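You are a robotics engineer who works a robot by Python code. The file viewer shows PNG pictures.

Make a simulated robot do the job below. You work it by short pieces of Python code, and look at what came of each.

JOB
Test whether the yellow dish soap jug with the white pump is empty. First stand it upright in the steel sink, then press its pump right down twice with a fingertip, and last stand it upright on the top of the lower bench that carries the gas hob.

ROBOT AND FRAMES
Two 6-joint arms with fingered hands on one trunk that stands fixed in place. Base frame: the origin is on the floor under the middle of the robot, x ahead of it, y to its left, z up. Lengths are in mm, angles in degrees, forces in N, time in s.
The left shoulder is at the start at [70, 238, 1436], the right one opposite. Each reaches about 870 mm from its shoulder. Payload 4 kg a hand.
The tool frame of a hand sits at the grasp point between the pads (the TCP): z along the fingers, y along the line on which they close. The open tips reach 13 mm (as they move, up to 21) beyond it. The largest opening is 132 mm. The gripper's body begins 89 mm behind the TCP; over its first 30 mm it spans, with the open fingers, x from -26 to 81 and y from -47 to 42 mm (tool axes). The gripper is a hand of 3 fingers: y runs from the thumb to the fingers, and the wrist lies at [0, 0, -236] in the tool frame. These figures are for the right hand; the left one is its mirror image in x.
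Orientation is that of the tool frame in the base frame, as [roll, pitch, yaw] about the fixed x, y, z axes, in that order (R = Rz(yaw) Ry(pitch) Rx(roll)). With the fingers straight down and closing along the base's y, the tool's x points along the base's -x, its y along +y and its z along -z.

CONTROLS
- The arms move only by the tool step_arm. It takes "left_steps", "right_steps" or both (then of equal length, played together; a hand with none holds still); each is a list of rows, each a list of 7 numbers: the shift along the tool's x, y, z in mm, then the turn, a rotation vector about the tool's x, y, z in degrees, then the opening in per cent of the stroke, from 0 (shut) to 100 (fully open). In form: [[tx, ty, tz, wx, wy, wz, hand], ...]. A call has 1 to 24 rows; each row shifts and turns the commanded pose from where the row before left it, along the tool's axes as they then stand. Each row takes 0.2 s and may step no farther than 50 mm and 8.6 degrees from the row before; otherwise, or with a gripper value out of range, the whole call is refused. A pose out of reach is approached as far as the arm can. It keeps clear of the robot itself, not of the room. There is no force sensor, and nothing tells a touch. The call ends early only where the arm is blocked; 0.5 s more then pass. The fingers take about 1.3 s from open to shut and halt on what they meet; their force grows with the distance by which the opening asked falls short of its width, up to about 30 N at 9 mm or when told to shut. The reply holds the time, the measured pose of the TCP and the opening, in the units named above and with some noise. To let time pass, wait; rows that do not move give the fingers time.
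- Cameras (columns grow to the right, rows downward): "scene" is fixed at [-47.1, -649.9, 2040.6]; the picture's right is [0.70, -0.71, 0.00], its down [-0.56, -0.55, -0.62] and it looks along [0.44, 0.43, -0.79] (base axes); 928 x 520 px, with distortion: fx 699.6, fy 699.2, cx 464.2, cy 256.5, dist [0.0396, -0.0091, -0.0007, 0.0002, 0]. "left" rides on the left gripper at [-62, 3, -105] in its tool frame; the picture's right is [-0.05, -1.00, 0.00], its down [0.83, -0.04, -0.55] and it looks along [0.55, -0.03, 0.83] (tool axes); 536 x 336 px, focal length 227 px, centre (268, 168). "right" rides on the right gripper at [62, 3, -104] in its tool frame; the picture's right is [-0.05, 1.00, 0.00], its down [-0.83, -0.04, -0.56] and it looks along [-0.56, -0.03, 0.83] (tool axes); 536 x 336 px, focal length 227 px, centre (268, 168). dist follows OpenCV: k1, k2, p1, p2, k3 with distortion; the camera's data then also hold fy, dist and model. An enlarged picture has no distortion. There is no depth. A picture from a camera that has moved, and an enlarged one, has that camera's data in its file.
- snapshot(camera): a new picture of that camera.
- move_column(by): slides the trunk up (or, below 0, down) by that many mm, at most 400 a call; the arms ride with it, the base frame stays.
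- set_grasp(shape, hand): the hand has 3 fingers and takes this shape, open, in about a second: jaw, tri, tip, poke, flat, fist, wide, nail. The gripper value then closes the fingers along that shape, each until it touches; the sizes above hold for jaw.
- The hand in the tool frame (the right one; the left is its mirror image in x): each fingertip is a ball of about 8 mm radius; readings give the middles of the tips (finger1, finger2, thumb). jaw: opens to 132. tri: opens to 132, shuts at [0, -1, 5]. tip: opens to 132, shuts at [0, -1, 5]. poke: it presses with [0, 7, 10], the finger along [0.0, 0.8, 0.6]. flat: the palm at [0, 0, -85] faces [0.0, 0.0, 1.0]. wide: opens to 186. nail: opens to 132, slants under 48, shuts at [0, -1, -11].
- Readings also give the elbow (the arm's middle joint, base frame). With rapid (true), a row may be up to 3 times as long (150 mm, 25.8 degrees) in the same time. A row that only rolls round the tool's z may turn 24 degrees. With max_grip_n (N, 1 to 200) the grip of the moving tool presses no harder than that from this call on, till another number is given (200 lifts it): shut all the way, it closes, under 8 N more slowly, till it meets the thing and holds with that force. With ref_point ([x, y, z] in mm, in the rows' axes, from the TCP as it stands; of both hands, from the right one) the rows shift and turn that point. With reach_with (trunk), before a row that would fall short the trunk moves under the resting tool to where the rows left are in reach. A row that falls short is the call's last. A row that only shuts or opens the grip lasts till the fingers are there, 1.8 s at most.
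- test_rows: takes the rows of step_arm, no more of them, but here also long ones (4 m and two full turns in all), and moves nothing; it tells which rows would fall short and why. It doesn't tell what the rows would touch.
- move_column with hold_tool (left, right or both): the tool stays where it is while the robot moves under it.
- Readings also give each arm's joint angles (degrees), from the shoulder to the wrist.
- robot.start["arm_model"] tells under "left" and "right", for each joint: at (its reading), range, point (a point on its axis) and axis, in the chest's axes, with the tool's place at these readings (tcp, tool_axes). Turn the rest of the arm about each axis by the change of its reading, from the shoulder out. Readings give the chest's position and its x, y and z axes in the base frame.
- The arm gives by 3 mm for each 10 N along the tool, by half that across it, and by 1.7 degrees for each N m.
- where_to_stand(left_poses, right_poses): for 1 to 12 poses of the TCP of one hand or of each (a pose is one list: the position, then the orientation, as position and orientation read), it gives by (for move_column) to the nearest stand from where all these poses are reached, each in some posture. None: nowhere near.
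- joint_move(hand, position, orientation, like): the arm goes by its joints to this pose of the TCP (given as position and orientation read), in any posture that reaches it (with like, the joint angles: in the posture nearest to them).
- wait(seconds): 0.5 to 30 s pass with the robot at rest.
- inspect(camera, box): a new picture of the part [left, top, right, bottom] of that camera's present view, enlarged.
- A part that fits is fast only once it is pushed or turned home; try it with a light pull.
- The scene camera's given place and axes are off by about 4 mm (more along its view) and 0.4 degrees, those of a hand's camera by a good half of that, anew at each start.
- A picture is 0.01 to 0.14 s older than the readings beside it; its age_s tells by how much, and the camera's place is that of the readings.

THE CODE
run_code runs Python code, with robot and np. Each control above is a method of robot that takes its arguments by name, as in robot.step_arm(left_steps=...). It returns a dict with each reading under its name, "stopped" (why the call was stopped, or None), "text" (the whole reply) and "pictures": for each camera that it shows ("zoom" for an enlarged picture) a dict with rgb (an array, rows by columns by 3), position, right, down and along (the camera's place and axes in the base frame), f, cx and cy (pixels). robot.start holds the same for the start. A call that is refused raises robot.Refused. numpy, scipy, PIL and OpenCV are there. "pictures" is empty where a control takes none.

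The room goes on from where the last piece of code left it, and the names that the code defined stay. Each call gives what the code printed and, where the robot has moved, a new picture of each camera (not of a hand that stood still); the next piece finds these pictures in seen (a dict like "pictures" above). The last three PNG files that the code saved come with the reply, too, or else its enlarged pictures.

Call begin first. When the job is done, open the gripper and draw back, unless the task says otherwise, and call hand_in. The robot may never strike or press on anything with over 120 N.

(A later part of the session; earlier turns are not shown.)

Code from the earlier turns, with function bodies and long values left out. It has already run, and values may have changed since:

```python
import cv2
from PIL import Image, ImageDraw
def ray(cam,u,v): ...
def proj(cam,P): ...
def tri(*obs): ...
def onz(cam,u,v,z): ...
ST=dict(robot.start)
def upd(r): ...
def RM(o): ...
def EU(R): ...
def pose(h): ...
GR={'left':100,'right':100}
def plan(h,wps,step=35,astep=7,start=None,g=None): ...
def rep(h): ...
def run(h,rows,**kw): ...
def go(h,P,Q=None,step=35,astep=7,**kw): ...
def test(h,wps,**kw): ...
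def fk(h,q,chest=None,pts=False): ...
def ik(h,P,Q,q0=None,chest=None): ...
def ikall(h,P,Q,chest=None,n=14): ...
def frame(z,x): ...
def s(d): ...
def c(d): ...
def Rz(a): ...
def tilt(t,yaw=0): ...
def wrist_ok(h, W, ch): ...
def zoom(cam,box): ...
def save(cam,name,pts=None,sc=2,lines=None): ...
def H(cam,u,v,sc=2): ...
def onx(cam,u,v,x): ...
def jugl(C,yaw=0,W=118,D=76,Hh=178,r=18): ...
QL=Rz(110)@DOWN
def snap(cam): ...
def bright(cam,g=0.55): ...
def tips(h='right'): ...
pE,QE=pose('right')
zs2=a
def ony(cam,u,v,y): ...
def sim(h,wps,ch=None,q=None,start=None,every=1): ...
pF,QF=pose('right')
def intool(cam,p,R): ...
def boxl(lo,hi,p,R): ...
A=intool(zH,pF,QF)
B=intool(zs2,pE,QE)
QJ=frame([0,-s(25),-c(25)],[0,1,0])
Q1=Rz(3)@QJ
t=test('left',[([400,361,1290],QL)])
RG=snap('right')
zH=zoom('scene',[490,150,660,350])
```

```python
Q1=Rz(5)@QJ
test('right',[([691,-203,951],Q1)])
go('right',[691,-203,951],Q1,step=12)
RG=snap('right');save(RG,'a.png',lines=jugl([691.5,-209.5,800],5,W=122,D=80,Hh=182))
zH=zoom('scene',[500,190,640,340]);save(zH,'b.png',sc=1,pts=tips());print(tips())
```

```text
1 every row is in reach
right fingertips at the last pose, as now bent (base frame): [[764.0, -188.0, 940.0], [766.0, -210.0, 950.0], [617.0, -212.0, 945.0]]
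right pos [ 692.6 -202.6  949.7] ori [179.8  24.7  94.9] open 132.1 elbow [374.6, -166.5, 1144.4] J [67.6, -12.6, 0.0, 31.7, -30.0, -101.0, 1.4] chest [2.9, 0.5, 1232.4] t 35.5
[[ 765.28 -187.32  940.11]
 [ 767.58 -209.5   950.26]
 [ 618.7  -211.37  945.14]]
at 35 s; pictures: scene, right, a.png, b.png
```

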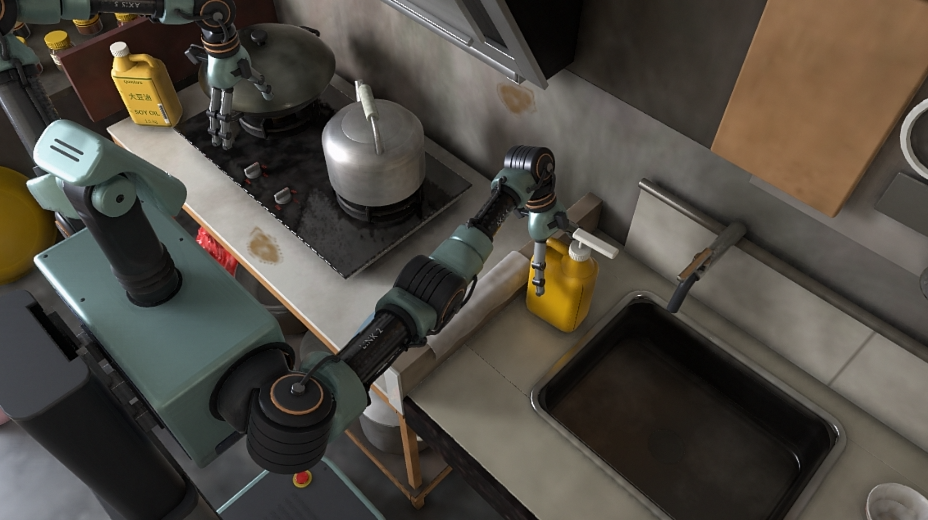

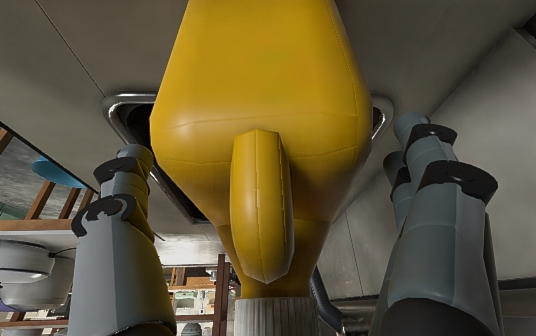

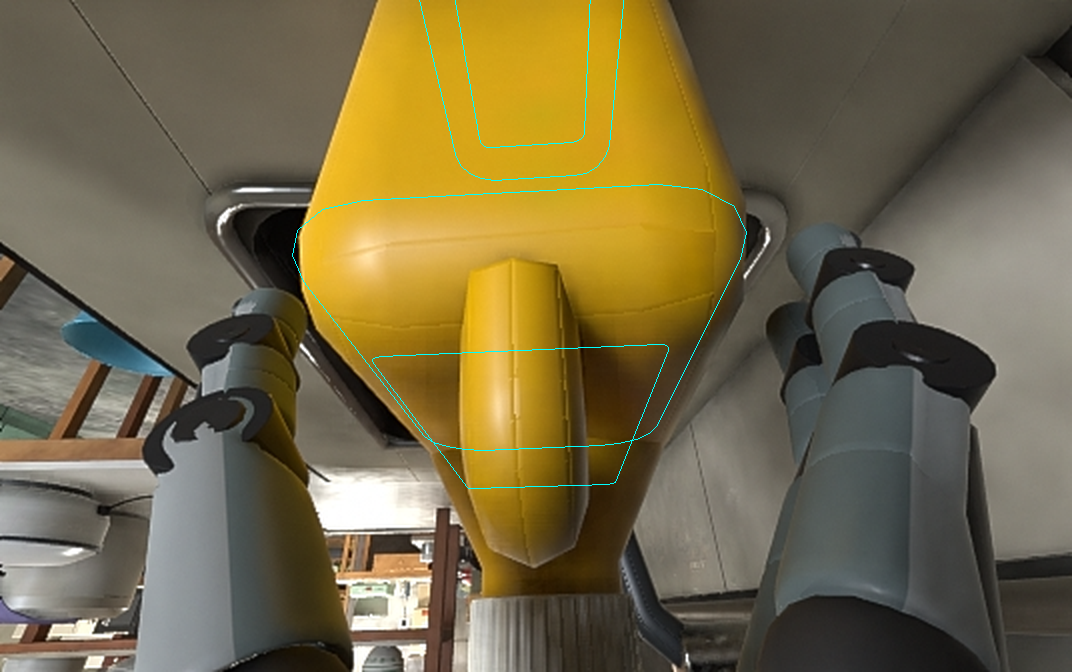

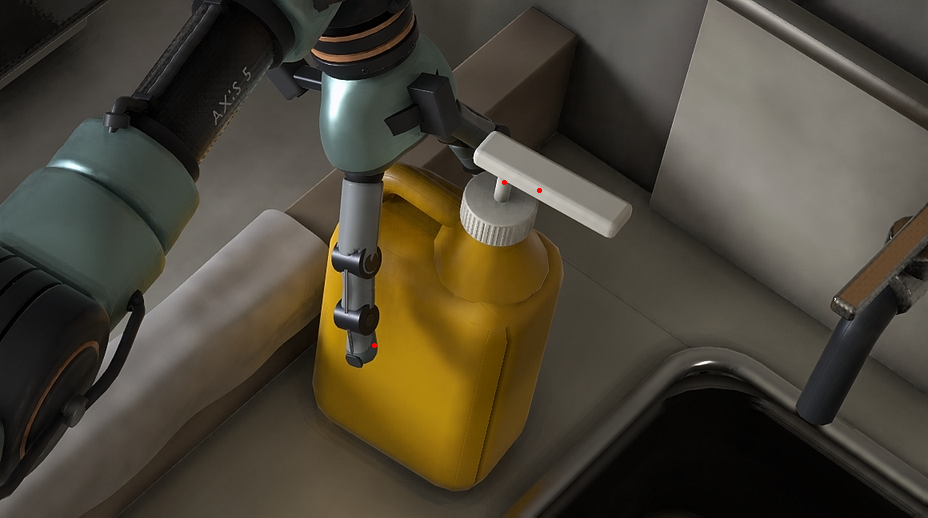

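```python
go('right',[692,-206.5,947],Q1,step=12)
run('right',[[0,0,0,0,0,0,72]])
GR['right']=0
run('right',[[0,0,0,0,0,0,0],[0,0,0,0,0,0,0]])
print(ST['right_fingertips'])
RG=snap('right');pG,QGr=pose('right')
zG=zoom('scene',[500,190,640,340]);save(zG,'b.png',sc=1,pts=tips());print(tips())
```

```text
right pos [ 689.5 -206.3  946.1] ori [-179.7   25.2   94.9] open 132.1 elbow [368.2, -169.2, 1137.6] J [67.1, -12.4, 0.0, 32.3, -30.4, -101.4, 0.9] chest [2.9, 0.5, 1232.4] t 36.8
right pos [ 689.3 -206.2  946. ] ori [-179.7   25.2   95. ] open 94.6 elbow [370.6, -165.3, 1138.4] J [66.9, -12.4, 0.0, 32.5, -30.5, -101.5, 0.8] chest [4.7, 1.9, 1232.6] t 38.3
right pos [ 689.3 -206.4  945.8] ori [-179.7   25.2   95. ] open 83.4 elbow [370.6, -165.3, 1138.4] J [66.9, -12.4, 0.0, 32.6, -30.5, -101.5, 0.8] chest [4.8, 1.9, 1232.6] t 39.8
[[12.0, 49.0, 5.0], [-11.6, 50.5, 5.6], [-0.5, -46.1, 3.4]]
[[ 737.34 -193.54  935.93]
 [ 740.71 -214.94  945.43]
 [ 643.51 -212.21  943.15]]
at 40 s; pictures: scene, right, b.png
```

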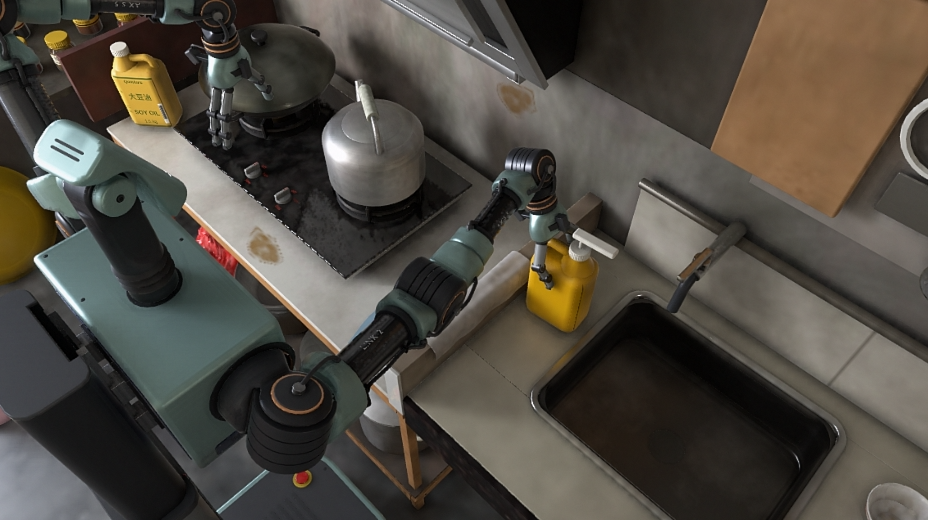

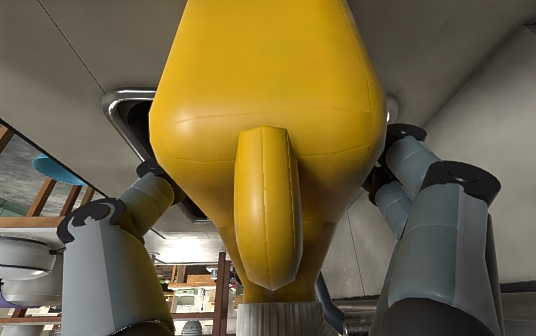

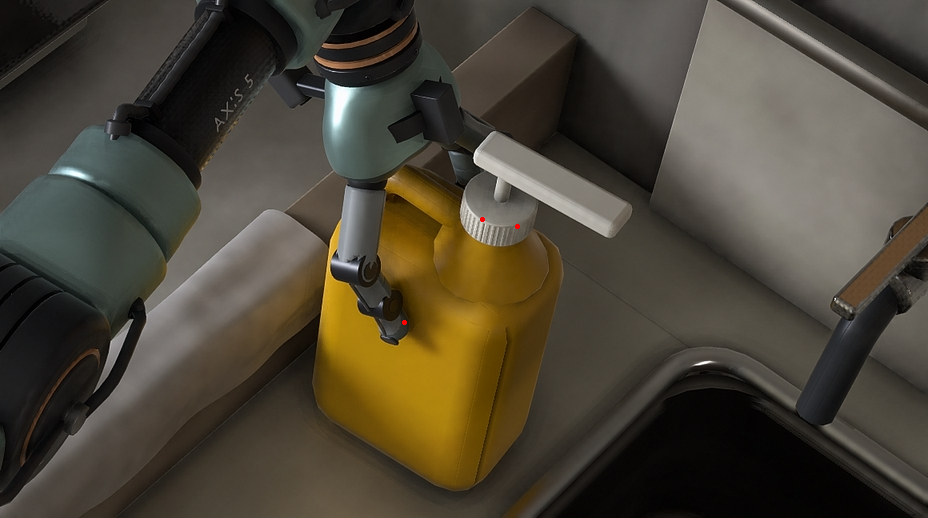

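```python
p,R=pose('right')
go('right',p+[0,0,30],None,step=8)
upd(robot.wait(seconds=1));rep('right')
RH=snap('right')
def blend(a,b,name,sc=2):
    g=lambda c:cv2.cvtColor(c['rgb'],cv2.COLOR_RGB2GRAY)
    Image.fromarray(np.stack([g(a),g(b),g(b)],2)).resize((a['rgb'].shape[1]*sc,a['rgb'].shape[0]*sc)).save(name)
blend(RG,RH,'a.png')
zH=zoom('scene',[500,190,640,340]);save(zH,'b.png',sc=1)
```

```text
right pos [ 689.9 -206.6  976.7] ori [-179.4   25.1   95.1] open 79.0 elbow [370.0, -166.6, 1141.7] J [67.8, -12.7, 0.0, 36.4, -30.9, -105.8, -1.4] chest [5.6, 0.8, 1233.3] t 41.9
right pos [ 690.1 -206.7  977.1] ori [-179.4   25.1   95.1] open 79.0 elbow [369.6, -168.0, 1145.6] J [67.9, -12.7, 0.0, 36.3, -30.9, -105.8, -1.3] chest [5.7, 0.7, 1233.3] t 42.9
at 43 s; pictures: scene, right, a.png, b.png
```

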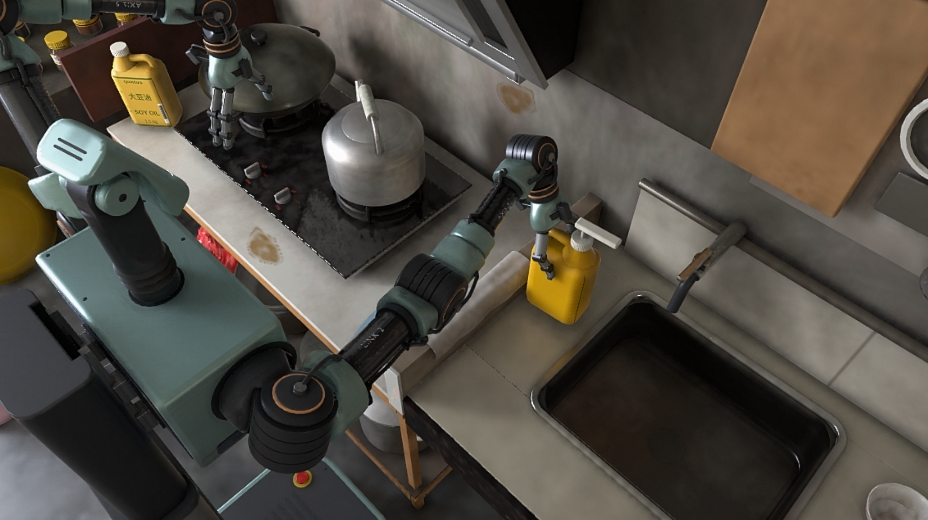

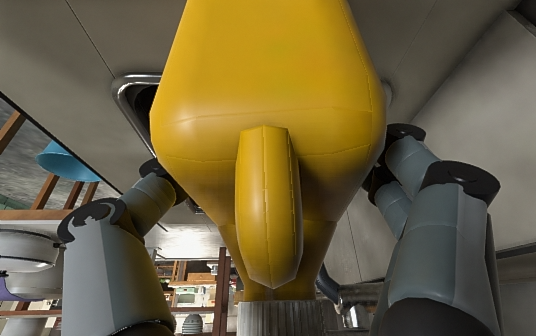

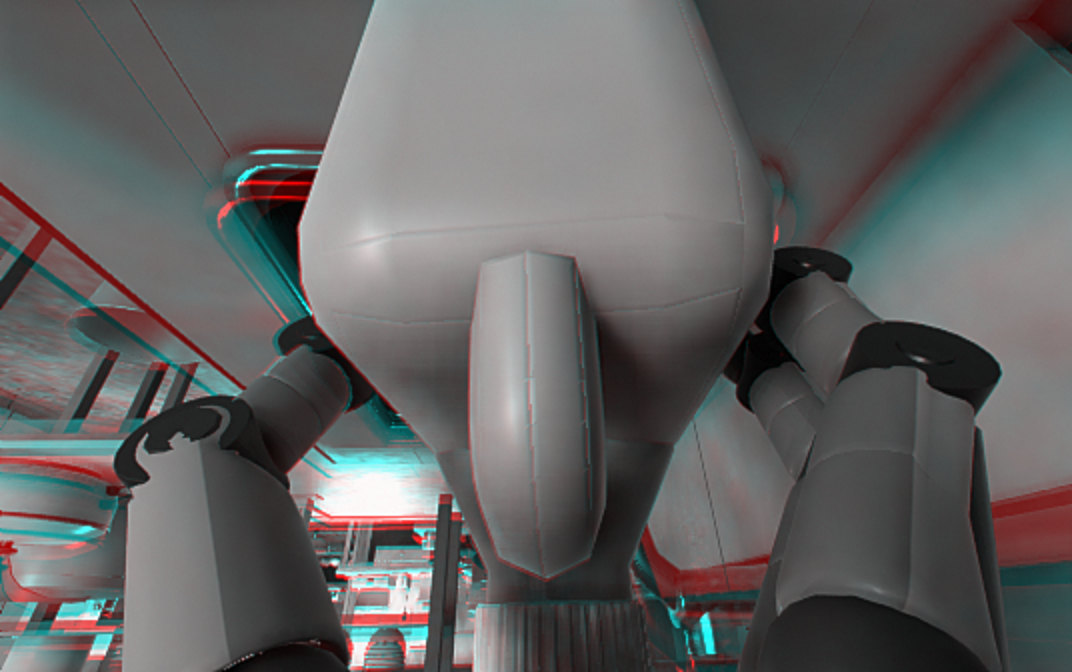

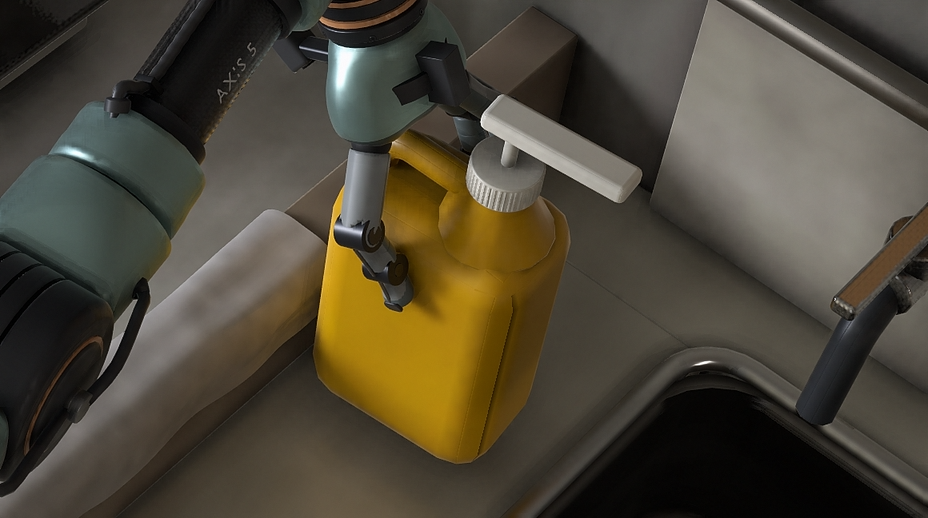

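```python
WP=[([640,-260,975],Rz(20)@QJ),([595,-350,975],Rz(35)@QJ),([600,-480,975],Rz(40)@QJ),([605,-480,800],Rz(40)@QJ)]
sim('right',WP,ch=1300,every=2)
```

```text
0 [ 673. -224.  976.] [  56.  -12.   46.  -32. -101.   -7.] e 0.0 elb [ 347. -174. 1149.] wr [ 657. -126. 1191.]
2 [ 640. -260.  975.] [  43.   -9.   71.  -32. -105.  -25.] e 0.0 elb [ 306. -187. 1088.] wr [ 606. -166. 1189.]
4 [ 610. -320.  975.] [  34.   -1.   87.  -23. -107.  -39.] e 0.0 elb [ 274. -234. 1052.] wr [ 560. -233. 1189.]
6 [ 596. -383.  975.] [  31.   11.   92.  -10. -106.  -45.] e 0.0 elb [ 255. -298. 1044.] wr [ 537. -302. 1189.]
8 [ 599. -448.  975.] [  31.   22.   89.    2. -102.  -46.] e 0.0 elb [ 248. -356. 1059.] wr [ 536. -370. 1189.]
10 [ 601. -480.  946.] [ 29.  25.  83.   6. -95. -48.] e 0.0 elb [ 237. -375. 1062.] wr [ 537. -403. 1160.]
12 [ 602. -480.  888.] [ 27.  23.  77.   4. -86. -47.] e 0.0 elb [ 228. -364. 1050.] wr [ 538. -403. 1102.]
14 [ 604. -480.  829.] [ 26.  21.  68.   2. -77. -46.] e 0.0 elb [ 227. -352. 1044.] wr [ 540. -403. 1043.]
at 43 s; pictures: none, as the robot has not moved
```

```python
r=upd(robot.move_column(by=67));rep('right')
run('right',plan('right',[([640,-260,985],Rz(20)@QJ),([595,-350,980],Rz(35)@QJ),([603,-480,980],Rz(40)@QJ)],step=22,astep=5))
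QS=Rz(40)@QJ
go('right',[605,-480,835],QS,step=20)
RH=snap('right');blend(RG,RH,'a.png')
BOX=[540,310,740,490]
zH=zoom('scene',BOX);save(bright(zH,.7),'b.png',sc=1)
```

```text
right pos [ 691.  -206.5 1043.2] ori [-179.6   25.2   95.1] open 79.0 elbow [375.7, -166.9, 1207.0] J [67.7, -12.7, 0.0, 37.0, -31.0, -106.2, -1.7] chest [6.3, 2.0, 1295.9] t 44.3
right pos [ 603.3 -481.3  980.3] ori [-180.    25.2  130. ] open 79.0 elbow [247.9, -381.8, 1068.2] J [31.6, 26.9, 0.0, 86.9, 7.2, -100.8, -48.0] chest [4.6, -1.3, 1296.1] t 48.6
right pos [ 605.7 -478.2  834.3] ori [179.9  25.2 130. ] open 79.0 elbow [222.4, -354.3, 1037.9] J [25.0, 21.2, 0.0, 71.4, 2.0, -78.9, -46.0] chest [4.7, -1.5, 1296.1] t 50.6
at 51 s; pictures: scene, right, left, a.png, b.png
```

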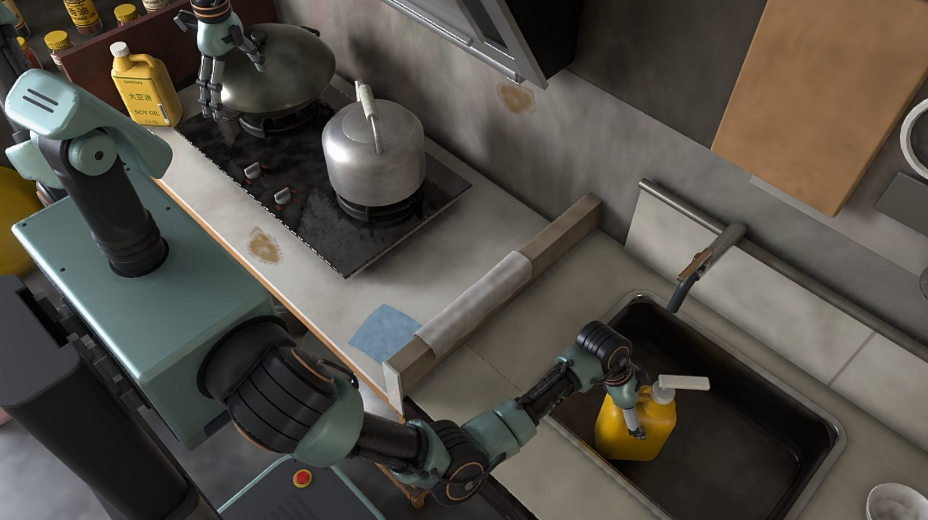

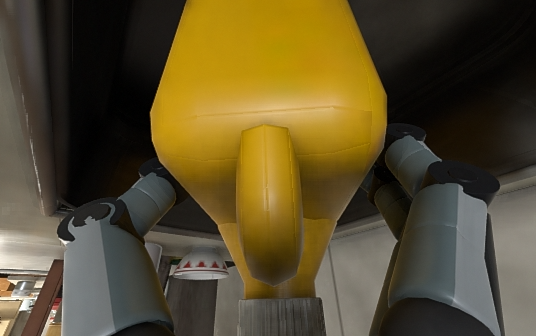

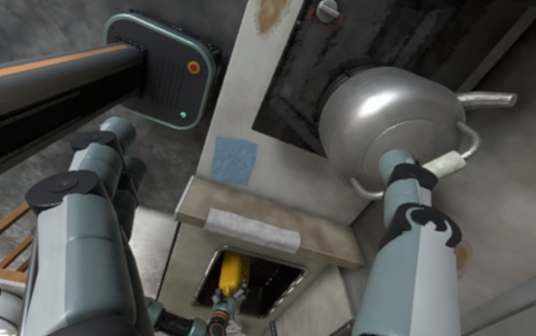

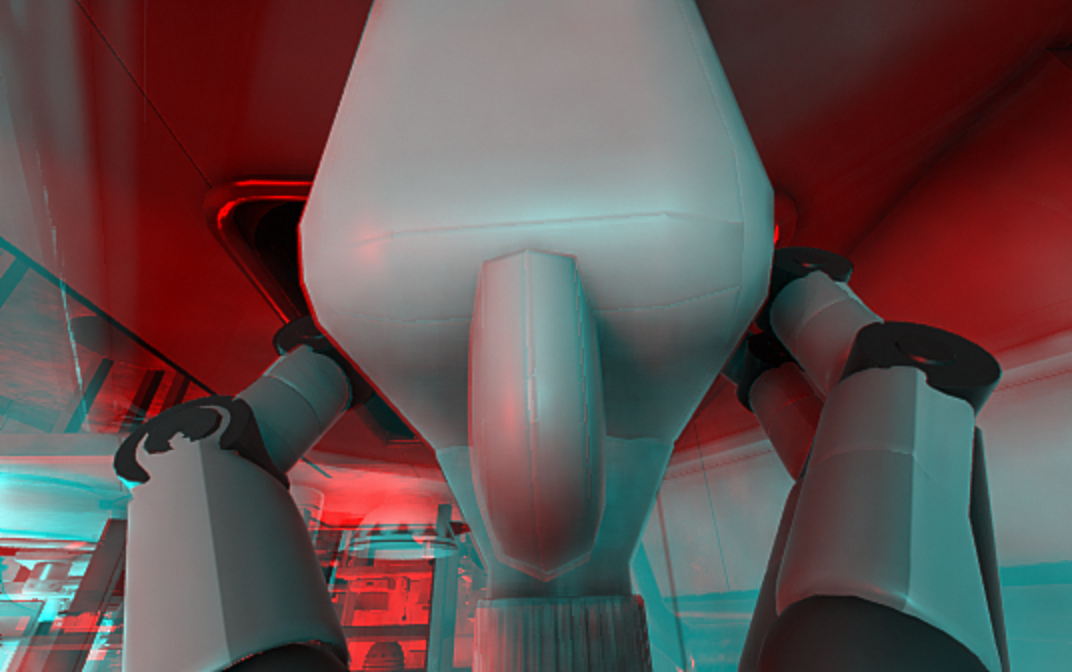

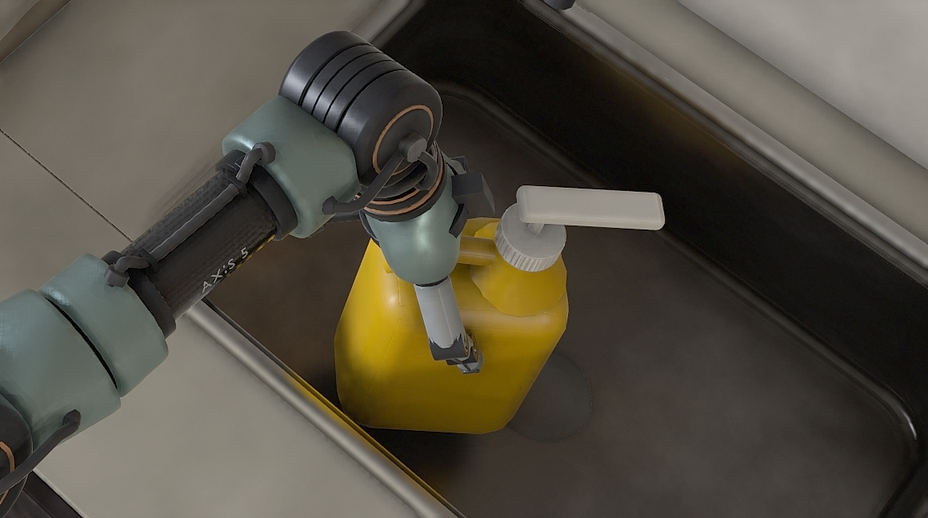

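```python
go('right',[608,-453,822],QS,step=15)
def gray(c): return cv2.cvtColor(c['rgb'],cv2.COLOR_RGB2GRAY).astype(np.float32)
def shift(a,b,box,m=14):
    l,t,r_,b_=box;A=gray(a)[t:b_,l:r_];B=gray(b);t0=max(0,t-m);B=B[t0:b_+m,l-m:r_+m]
    res=cv2.matchTemplate(B,A,cv2.TM_CCOEFF_NORMED);_,mx,_,(x,y)=cv2.minMaxLoc(res)
    def sub(v,i): return 0 if i<=0 or i>=len(v)-1 else .5*(v[i-1]-v[i+1])/(v[i-1]-2*v[i]+v[i+1])
    return round(float(x+sub(res[y],x)-m),2),round(float(y+sub(res[:,x],y)-(t-t0)),2),round(mx,2)
def vstep(dz,h='right'):
    p,R=pose(h);return upd(robot.step_arm(**{h+'_steps':[[*map(float,R.T@np.array([0,0,dz])),0,0,0,GR[h]]]}))
ref=snap('right');z0=ST['right_position'][2];cmd=z0
for i in range(7):
    vstep(-4);cmd-=4;im=snap('right');sh=shift(ref,im,[225,250,335,318])
    print(round(cmd,1),ST['right_position'],ST['right_orientation'],sh,ST['right_fingertips'])
    if abs(sh[1])>1.2 or ST['right_position'][2]-cmd>2.5: break
zH=zoom('scene',BOX);save(bright(zH,.7),'b.png',sc=1)
```

```text
right pos [ 606.7 -453.8  822.7] ori [-180.    24.9  129.9] open 79.0 elbow [226.9, -334.5, 1036.9] J [24.9, 17.9, 0.0, 70.8, -1.2, -78.5, -45.0] chest [4.3, -1.2, 1296.1] t 51.5
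818.7 [606.9, -453.6, 818.6] [-180.0, 24.8, 129.9] (0.05, 0.83, 0.98) [[12.0, 49.0, 5.0], [-11.6, 50.5, 5.6], [0.5, -45.9, 4.6]]
814.7 [607.5, -452.3, 815.1] [-180.0, 24.7, 130.0] (0.04, 1.95, 0.95) [[12.0, 49.0, 5.0], [-11.6, 50.5, 5.6], [0.5, -45.9, 4.6]]
at 53 s; pictures: scene, right, b.png
```

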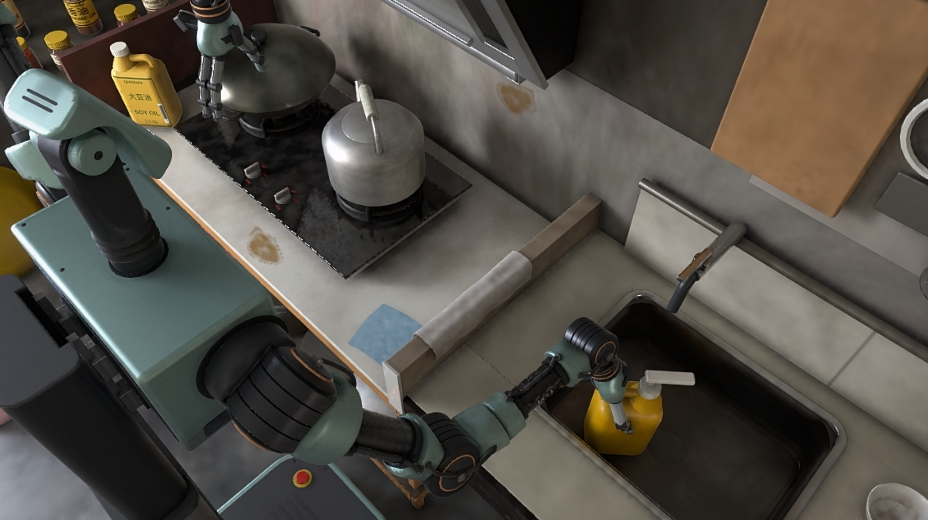

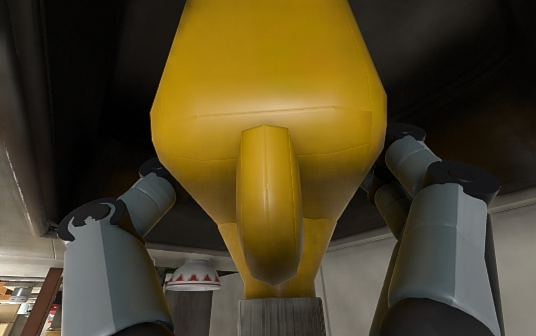

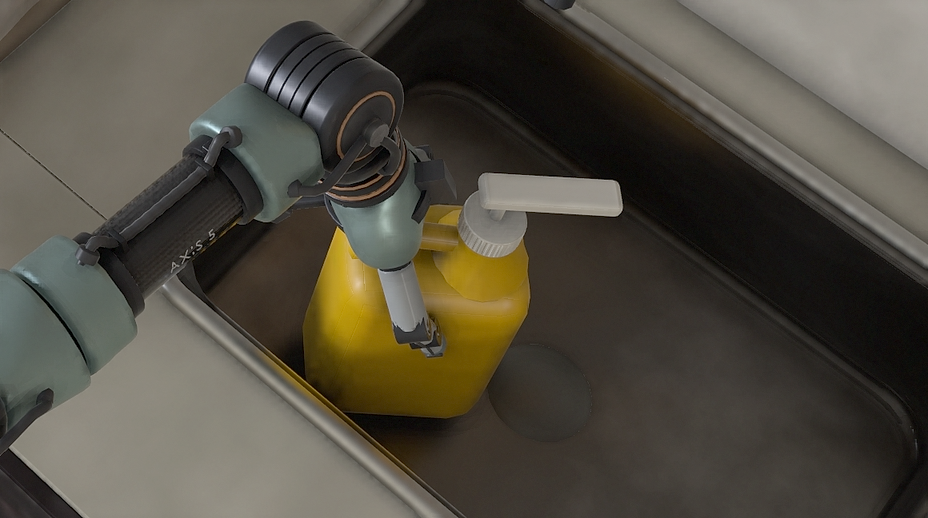

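```python
def jm(im):
    a=im['rgb'].astype(float);y=np.clip(((a[...,0]-a[...,2])/(a[...,0]+a[...,2]+8)-0.25)/0.3,0,1)
    cap=280+y[280:320,250:310].sum(0).mean()
    return np.array([cap,y[20:100,130:230].sum(1).mean(),y[20:100,320:420].sum(1).mean(),y[170:200,150:230].sum(1).mean()])
m0=jm(ref);print(m0,jm(im)-m0,jm(RG)-m0)
for i in range(6):
    vstep(-3);cmd-=3;im=snap('right');d=jm(im)-m0
    print(round(cmd,1),ST['right_position'],ST['right_orientation'],d,ST['right_fingertips'])
    if np.abs(d).max()>1.2 or ST['right_position'][2]-cmd>2.5: break
zH=zoom('scene',BOX);save(bright(zH,.7),'b.png',sc=1)
```

```text
[295.09  64.1   52.28  50.  ] [-0.41  0.41  0.3   0.56] [ 2.92 -1.29 -3.23 18.69]
811.7 [608.0, -453.6, 811.1] [-180.0, 24.7, 130.0] [-0.48  0.25  0.1   0.7 ] [[12.0, 49.0, 5.0], [-11.6, 50.5, 5.6], [0.5, -45.9, 4.6]]
808.7 [608.3, -452.6, 810.0] [-180.0, 24.7, 130.0] [-0.22  0.26  0.04  0.84] [[12.0, 49.0, 5.0], [-11.6, 50.5, 5.6], [0.5, -45.9, 4.6]]
805.7 [608.7, -453.5, 806.1] [-180.0, 24.7, 130.0] [-0.58  0.29  0.06  0.32] [[12.0, 49.0, 5.0], [-11.6, 50.5, 5.6], [0.5, -45.9, 4.6]]
802.7 [608.3, -451.4, 803.3] [-180.0, 24.8, 130.0] [ 0.22 -0.07 -0.27  0.26] [[12.0, 49.0, 5.0], [-11.6, 50.5, 5.6], [0.5, -45.9, 4.6]]
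799.7 [608.7, -451.6, 803.6] [180.0, 25.1, 130.0] [-0.03 -0.04  0.27  1.38] [[12.0, 49.0, 5.0], [-11.6, 50.5, 5.6], [0.5, -45.9, 4.6]]
at 56 s; pictures: scene, right, b.png
```

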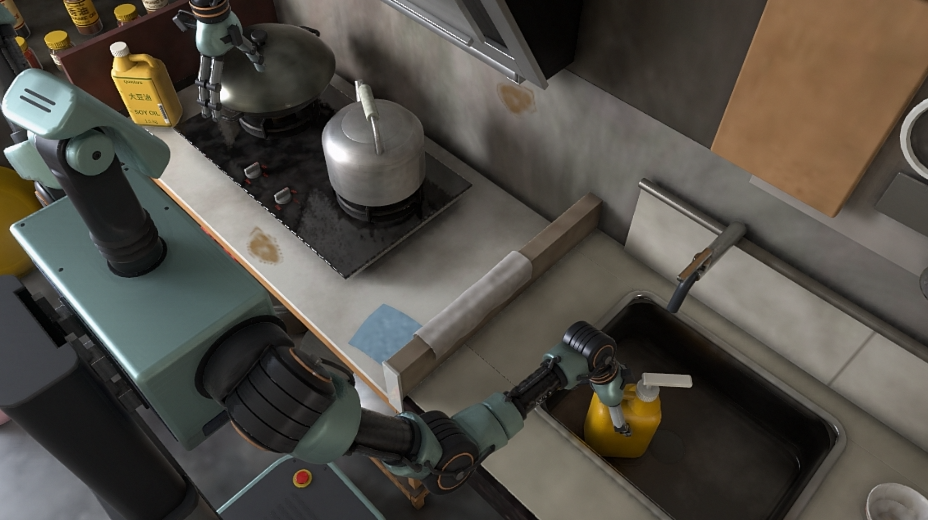

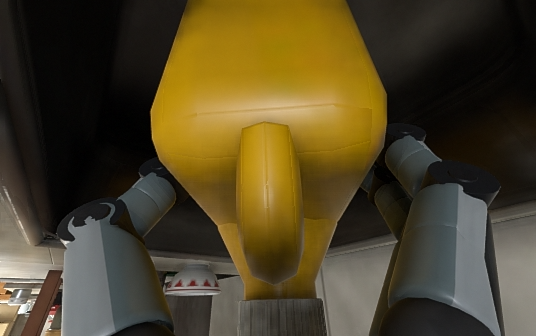

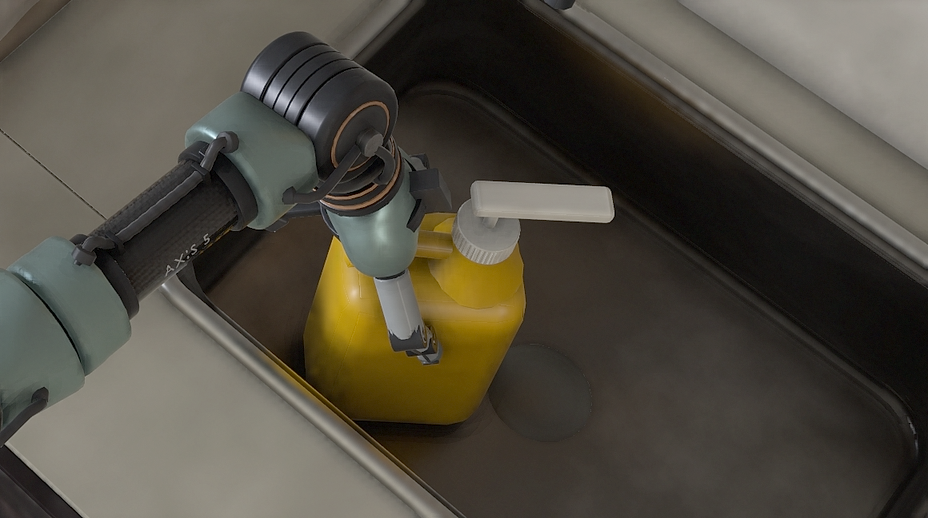

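```python
vstep(2);rep('right')
pS,QSr=pose('right')
GR['right']=100
run('right',[[0,0,0,0,0,0,66],[0,0,0,0,0,0,100]])
Rrel=snap('right');z1_=zoom('scene',BOX)
p,R=pose('right')
run('right',plan('right',[(p+Rz(40)@np.array([0,4,30]),QS),(p+Rz(40)@np.array([0,10,110]),QS)],step=15))
RI=snap('right');zI=zoom('scene',BOX)
JC=pS+Rz(40)@np.array([2,-3,0]);JC[2]=657.5;print(JC)
save(bright(RI,.7),'a.png',lines=jugl(JC,40,W=122,D=80,Hh=182));save(bright(zI,.7),'b.png',sc=1)
```

```text
right pos [ 608.5 -451.5  803.7] ori [-179.9   24.8  129.9] open 78.6 elbow [226.7, -330.9, 1033.5] J [24.9, 17.0, 0.0, 67.4, -2.1, -75.1, -44.6] chest [5.2, -1.3, 1297.2] t 56.0
right pos [ 607.6 -453.5  802.6] ori [179.8  25.  129.9] open 131.1 elbow [229.2, -331.4, 1035.0] J [25.3, 17.1, 0.0, 66.3, -2.0, -74.3, -44.7] chest [3.7, 0.1, 1297.2] t 58.2
right pos [ 603.4 -446.8  913.4] ori [179.8  25.  129.9] open 131.1 elbow [231.8, -349.2, 1039.2] J [26.5, 20.2, 0.0, 84.2, 1.1, -93.2, -46.0] chest [3.8, 0.2, 1297.2] t 60.5
[ 611.96 -452.51  657.5 ]
at 60 s; pictures: scene, right, a.png, b.png
```

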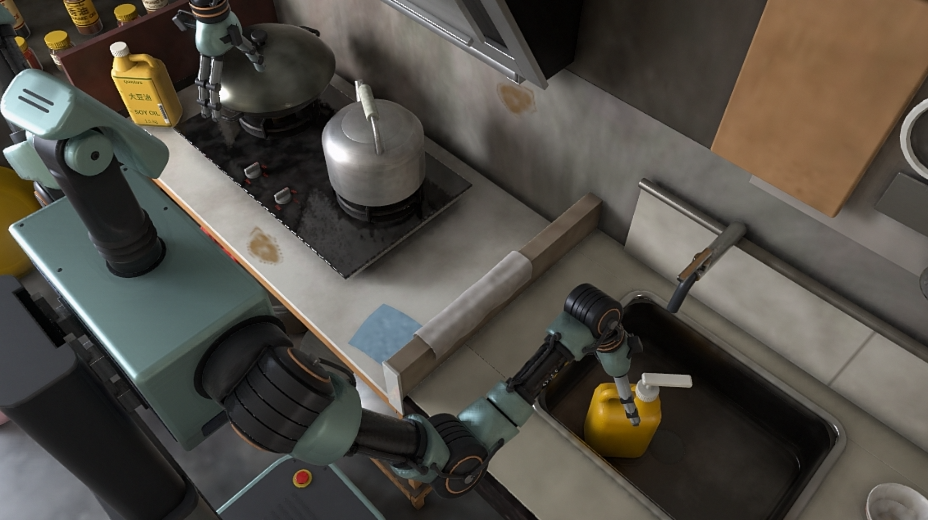

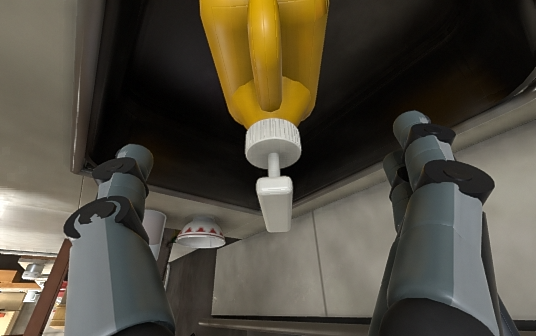

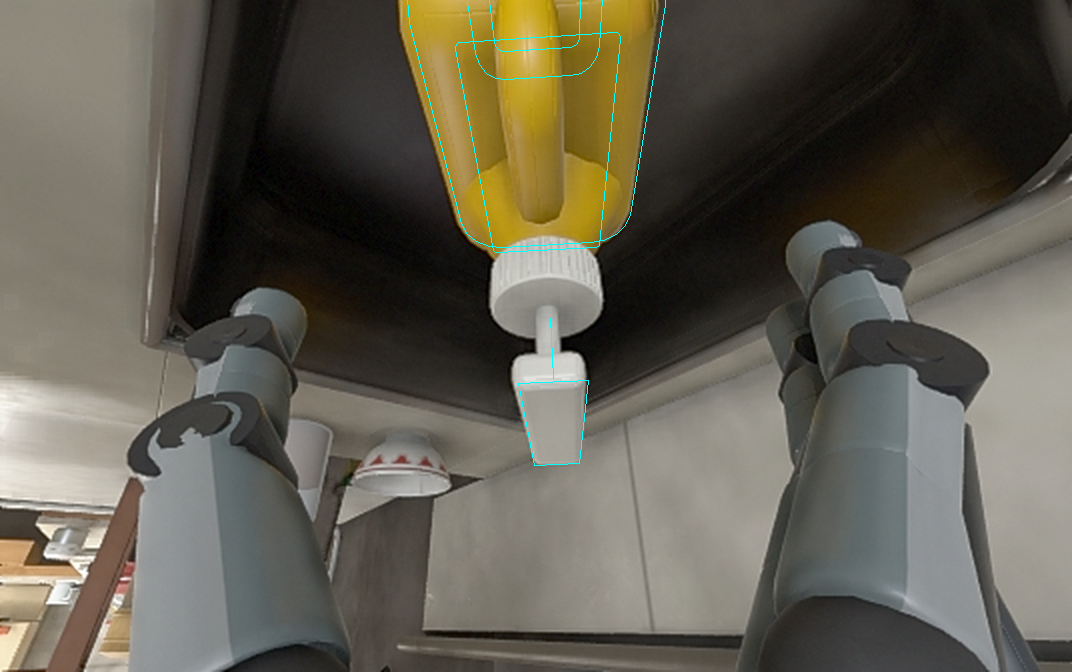

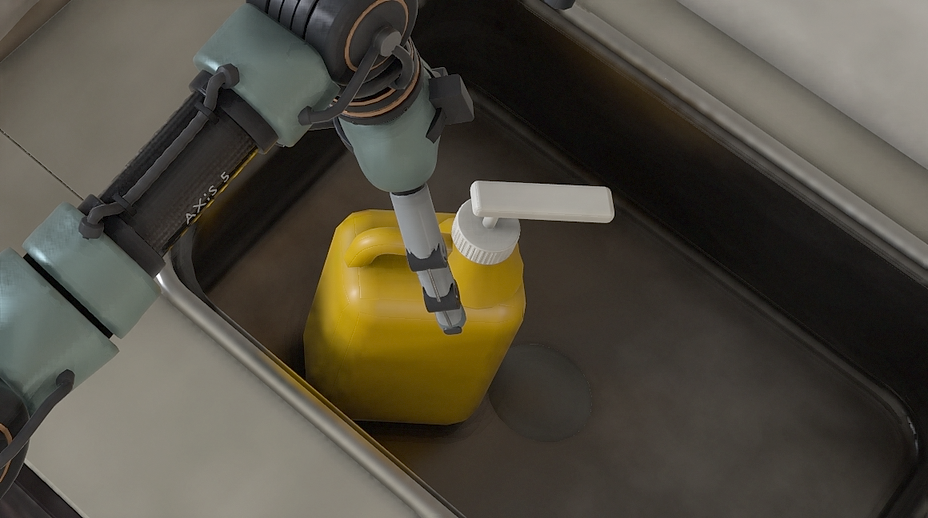

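```python
go('right',[603,-447,1010],Rz(40)@frame([0,-s(15),-c(15)],[0,1,0]),step=25)
RJ=snap('right')
r=upd(robot.set_grasp(shape='poke',hand='right'));print(r['text'])
RK=snap('right');zK=zoom('scene',[540,270,740,450])
save(bright(RK,.7),'a.png',pts=tips());save(bright(zK,.7),'b.png',sc=1,pts=tips())
```

```text
right pos [ 600.3 -445.8 1008.8] ori [-179.6   14.9  130.1] open 131.1 elbow [277.2, -369.1, 1092.7] J [39.9, 24.2, 0.0, 82.1, 10.2, -111.9, -49.4] chest [4.1, 0.1, 1297.2] t 61.8
clock: 63.4
left_position: [399.5, 361.5, 1233.6]
left_orientation: [179.8, -0.1, -70.0]
left_opening: 132.2
left_shape: jaw
left_fingertips: [[-12.2, 74.0, 4.2], [12.2, 73.8, 4.7], [-0.2, -74.9, 4.0]]
left_joint angles: [0.4, 143.9, 0.0, 115.4, -38.6, 70.1, 35.4]
left_elbow: [95.0, 427.3, 1555.0]
right_position: [600.6, -445.8, 1008.8]
right_orientation: [-179.6, 14.9, 130.1]
right_opening: 0.0
right_shape: poke
right_fingertips: [[11.9, 15.3, -18.2], [-11.7, 15.0, -18.1], [0.6, 26.7, -14.3]]
right_joint angles: [40.0, 24.1, 0.0, 82.0, 10.1, -111.9, -49.4]
right_elbow: [279.8, -367.9, 1091.8]
trunk travel left (down, up): [-743.0, 197.0]
chest position: [3.9, -0.0, 1297.2]
chest axes: [[1.0, 0.0, -0.0024], [0.0, 1.0, -0.0001], [0.0024, 0.0001, 1.0]]
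at 63 s; pictures: scene, right, a.png, b.png
```

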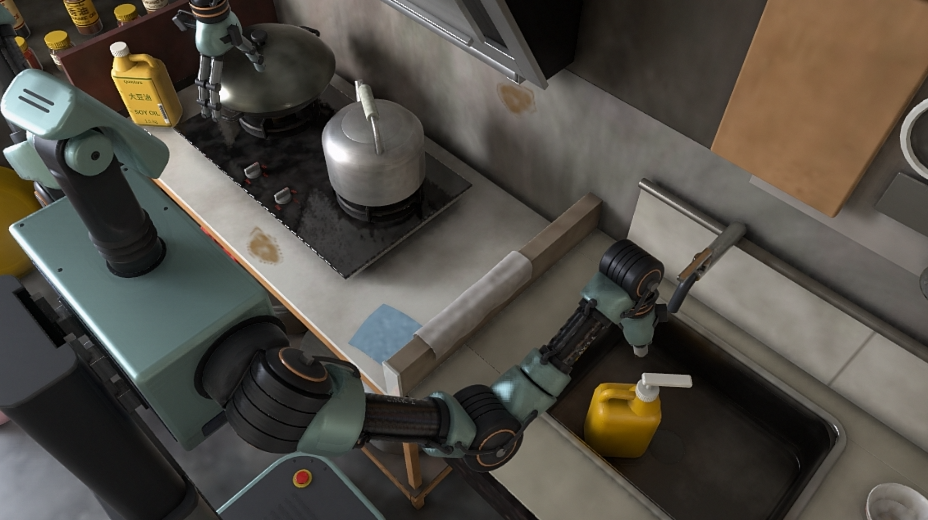

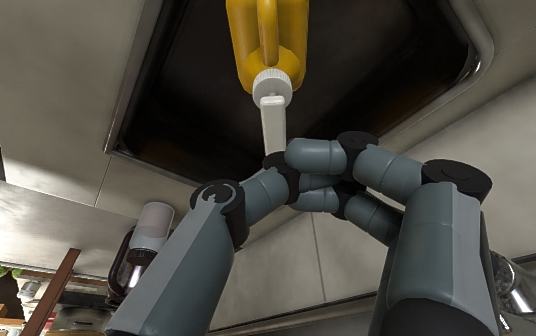

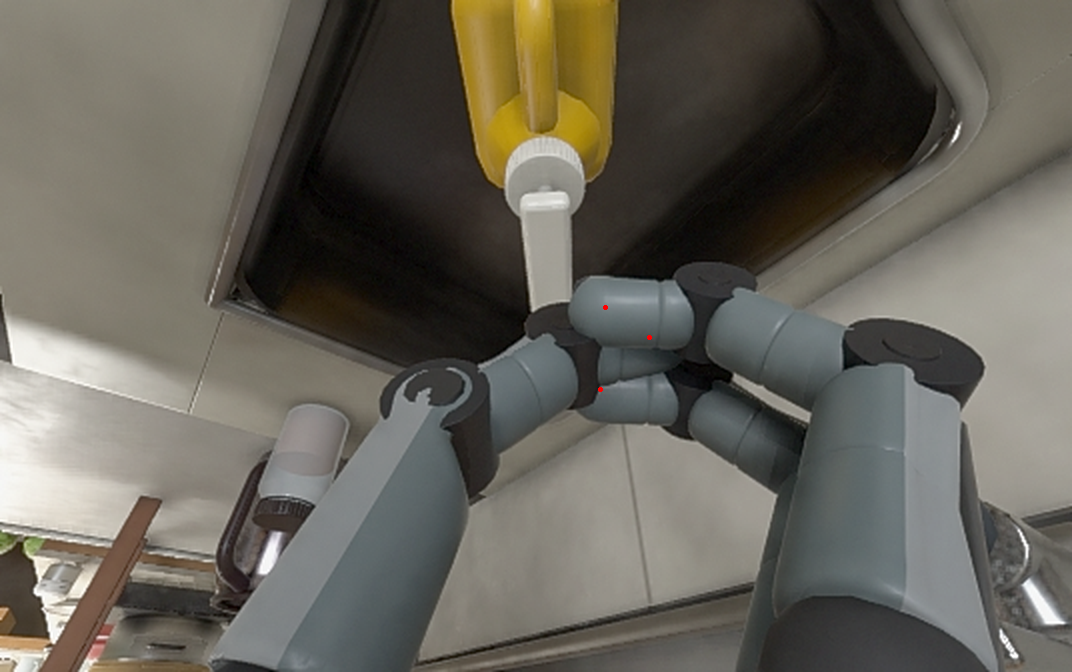

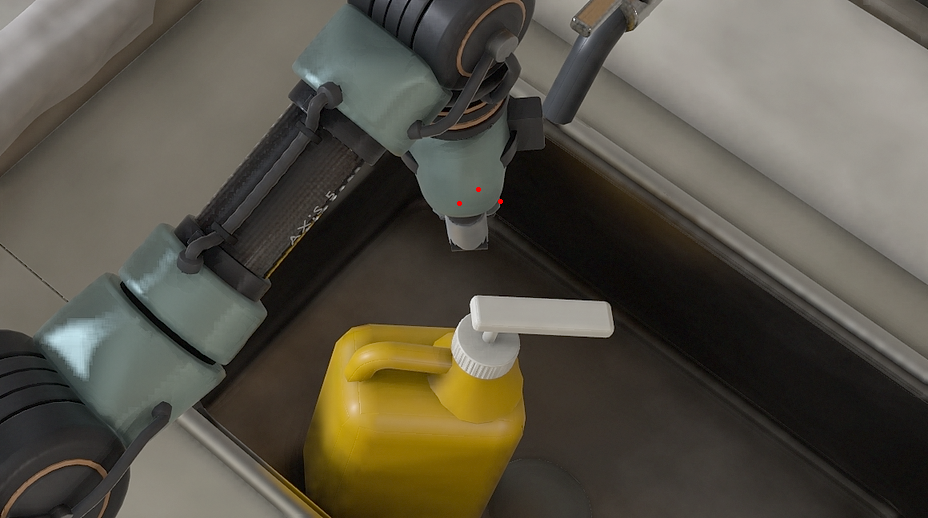

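```python
upd(robot.wait(seconds=1));print(ST['right_fingertips'],ST['right_opening'])
upd(robot.step_arm(right_steps=[[0,0,0,0,0,0,100]]*5));print(ST['right_fingertips'],ST['right_opening'])
```

```text
[[11.7, 15.2, -20.3], [-11.6, 16.1, -19.8], [0.4, 27.1, -17.0]] 0.0
[[11.7, 15.2, -20.3], [-11.6, 16.1, -19.8], [0.4, 27.1, -17.0]] 0.0
at 65 s; pictures: scene
```

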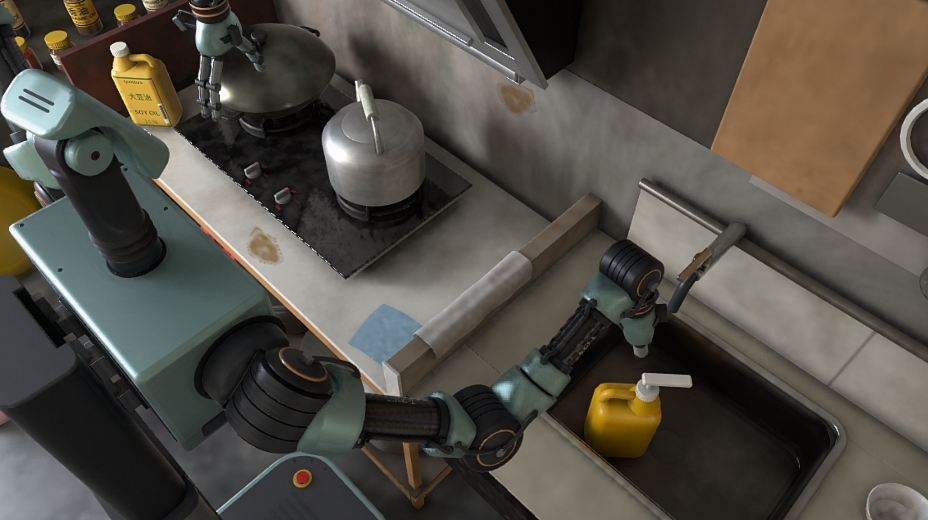

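```python
upd(robot.step_arm(right_steps=[[0,0,0,0,0,0,0]]*6));print('poke 0',ST['right_fingertips'],ST['right_opening'])
upd(robot.set_grasp(shape='flat',hand='right'));print('flat',ST['right_fingertips'],ST['right_opening'])
upd(robot.wait(seconds=1));print('flat',ST['right_fingertips'],ST['right_opening'])
a=snap('right');save(bright(a,.7),'a.png',pts=tips())
upd(robot.set_grasp(shape='poke',hand='right'));print('poke',ST['right_fingertips'],ST['right_opening'])
upd(robot.wait(seconds=1));print('poke',ST['right_fingertips'],ST['right_opening'])
a=snap('right');save(bright(a,.7),'b.png',pts=tips())
```

```text
poke 0 [[11.7, 15.2, -20.3], [-11.6, 16.1, -19.8], [0.4, 27.1, -17.0]] 0.0
flat [[12.1, 12.8, 14.2], [-12.4, 11.7, 14.7], [0.2, 19.9, 2.6]] 0.0
flat [[12.2, 13.7, 15.3], [-11.7, 11.4, 15.0], [0.2, 19.9, 2.6]] 0.0
poke [[11.5, 10.8, -18.8], [-11.7, 11.1, -19.3], [-0.4, 29.8, -13.1]] 0.0
poke [[11.3, 12.3, -19.5], [-12.1, 13.1, -19.7], [0.1, 29.9, -14.8]] 0.0
at 71 s; pictures: scene, a.png, b.png
```

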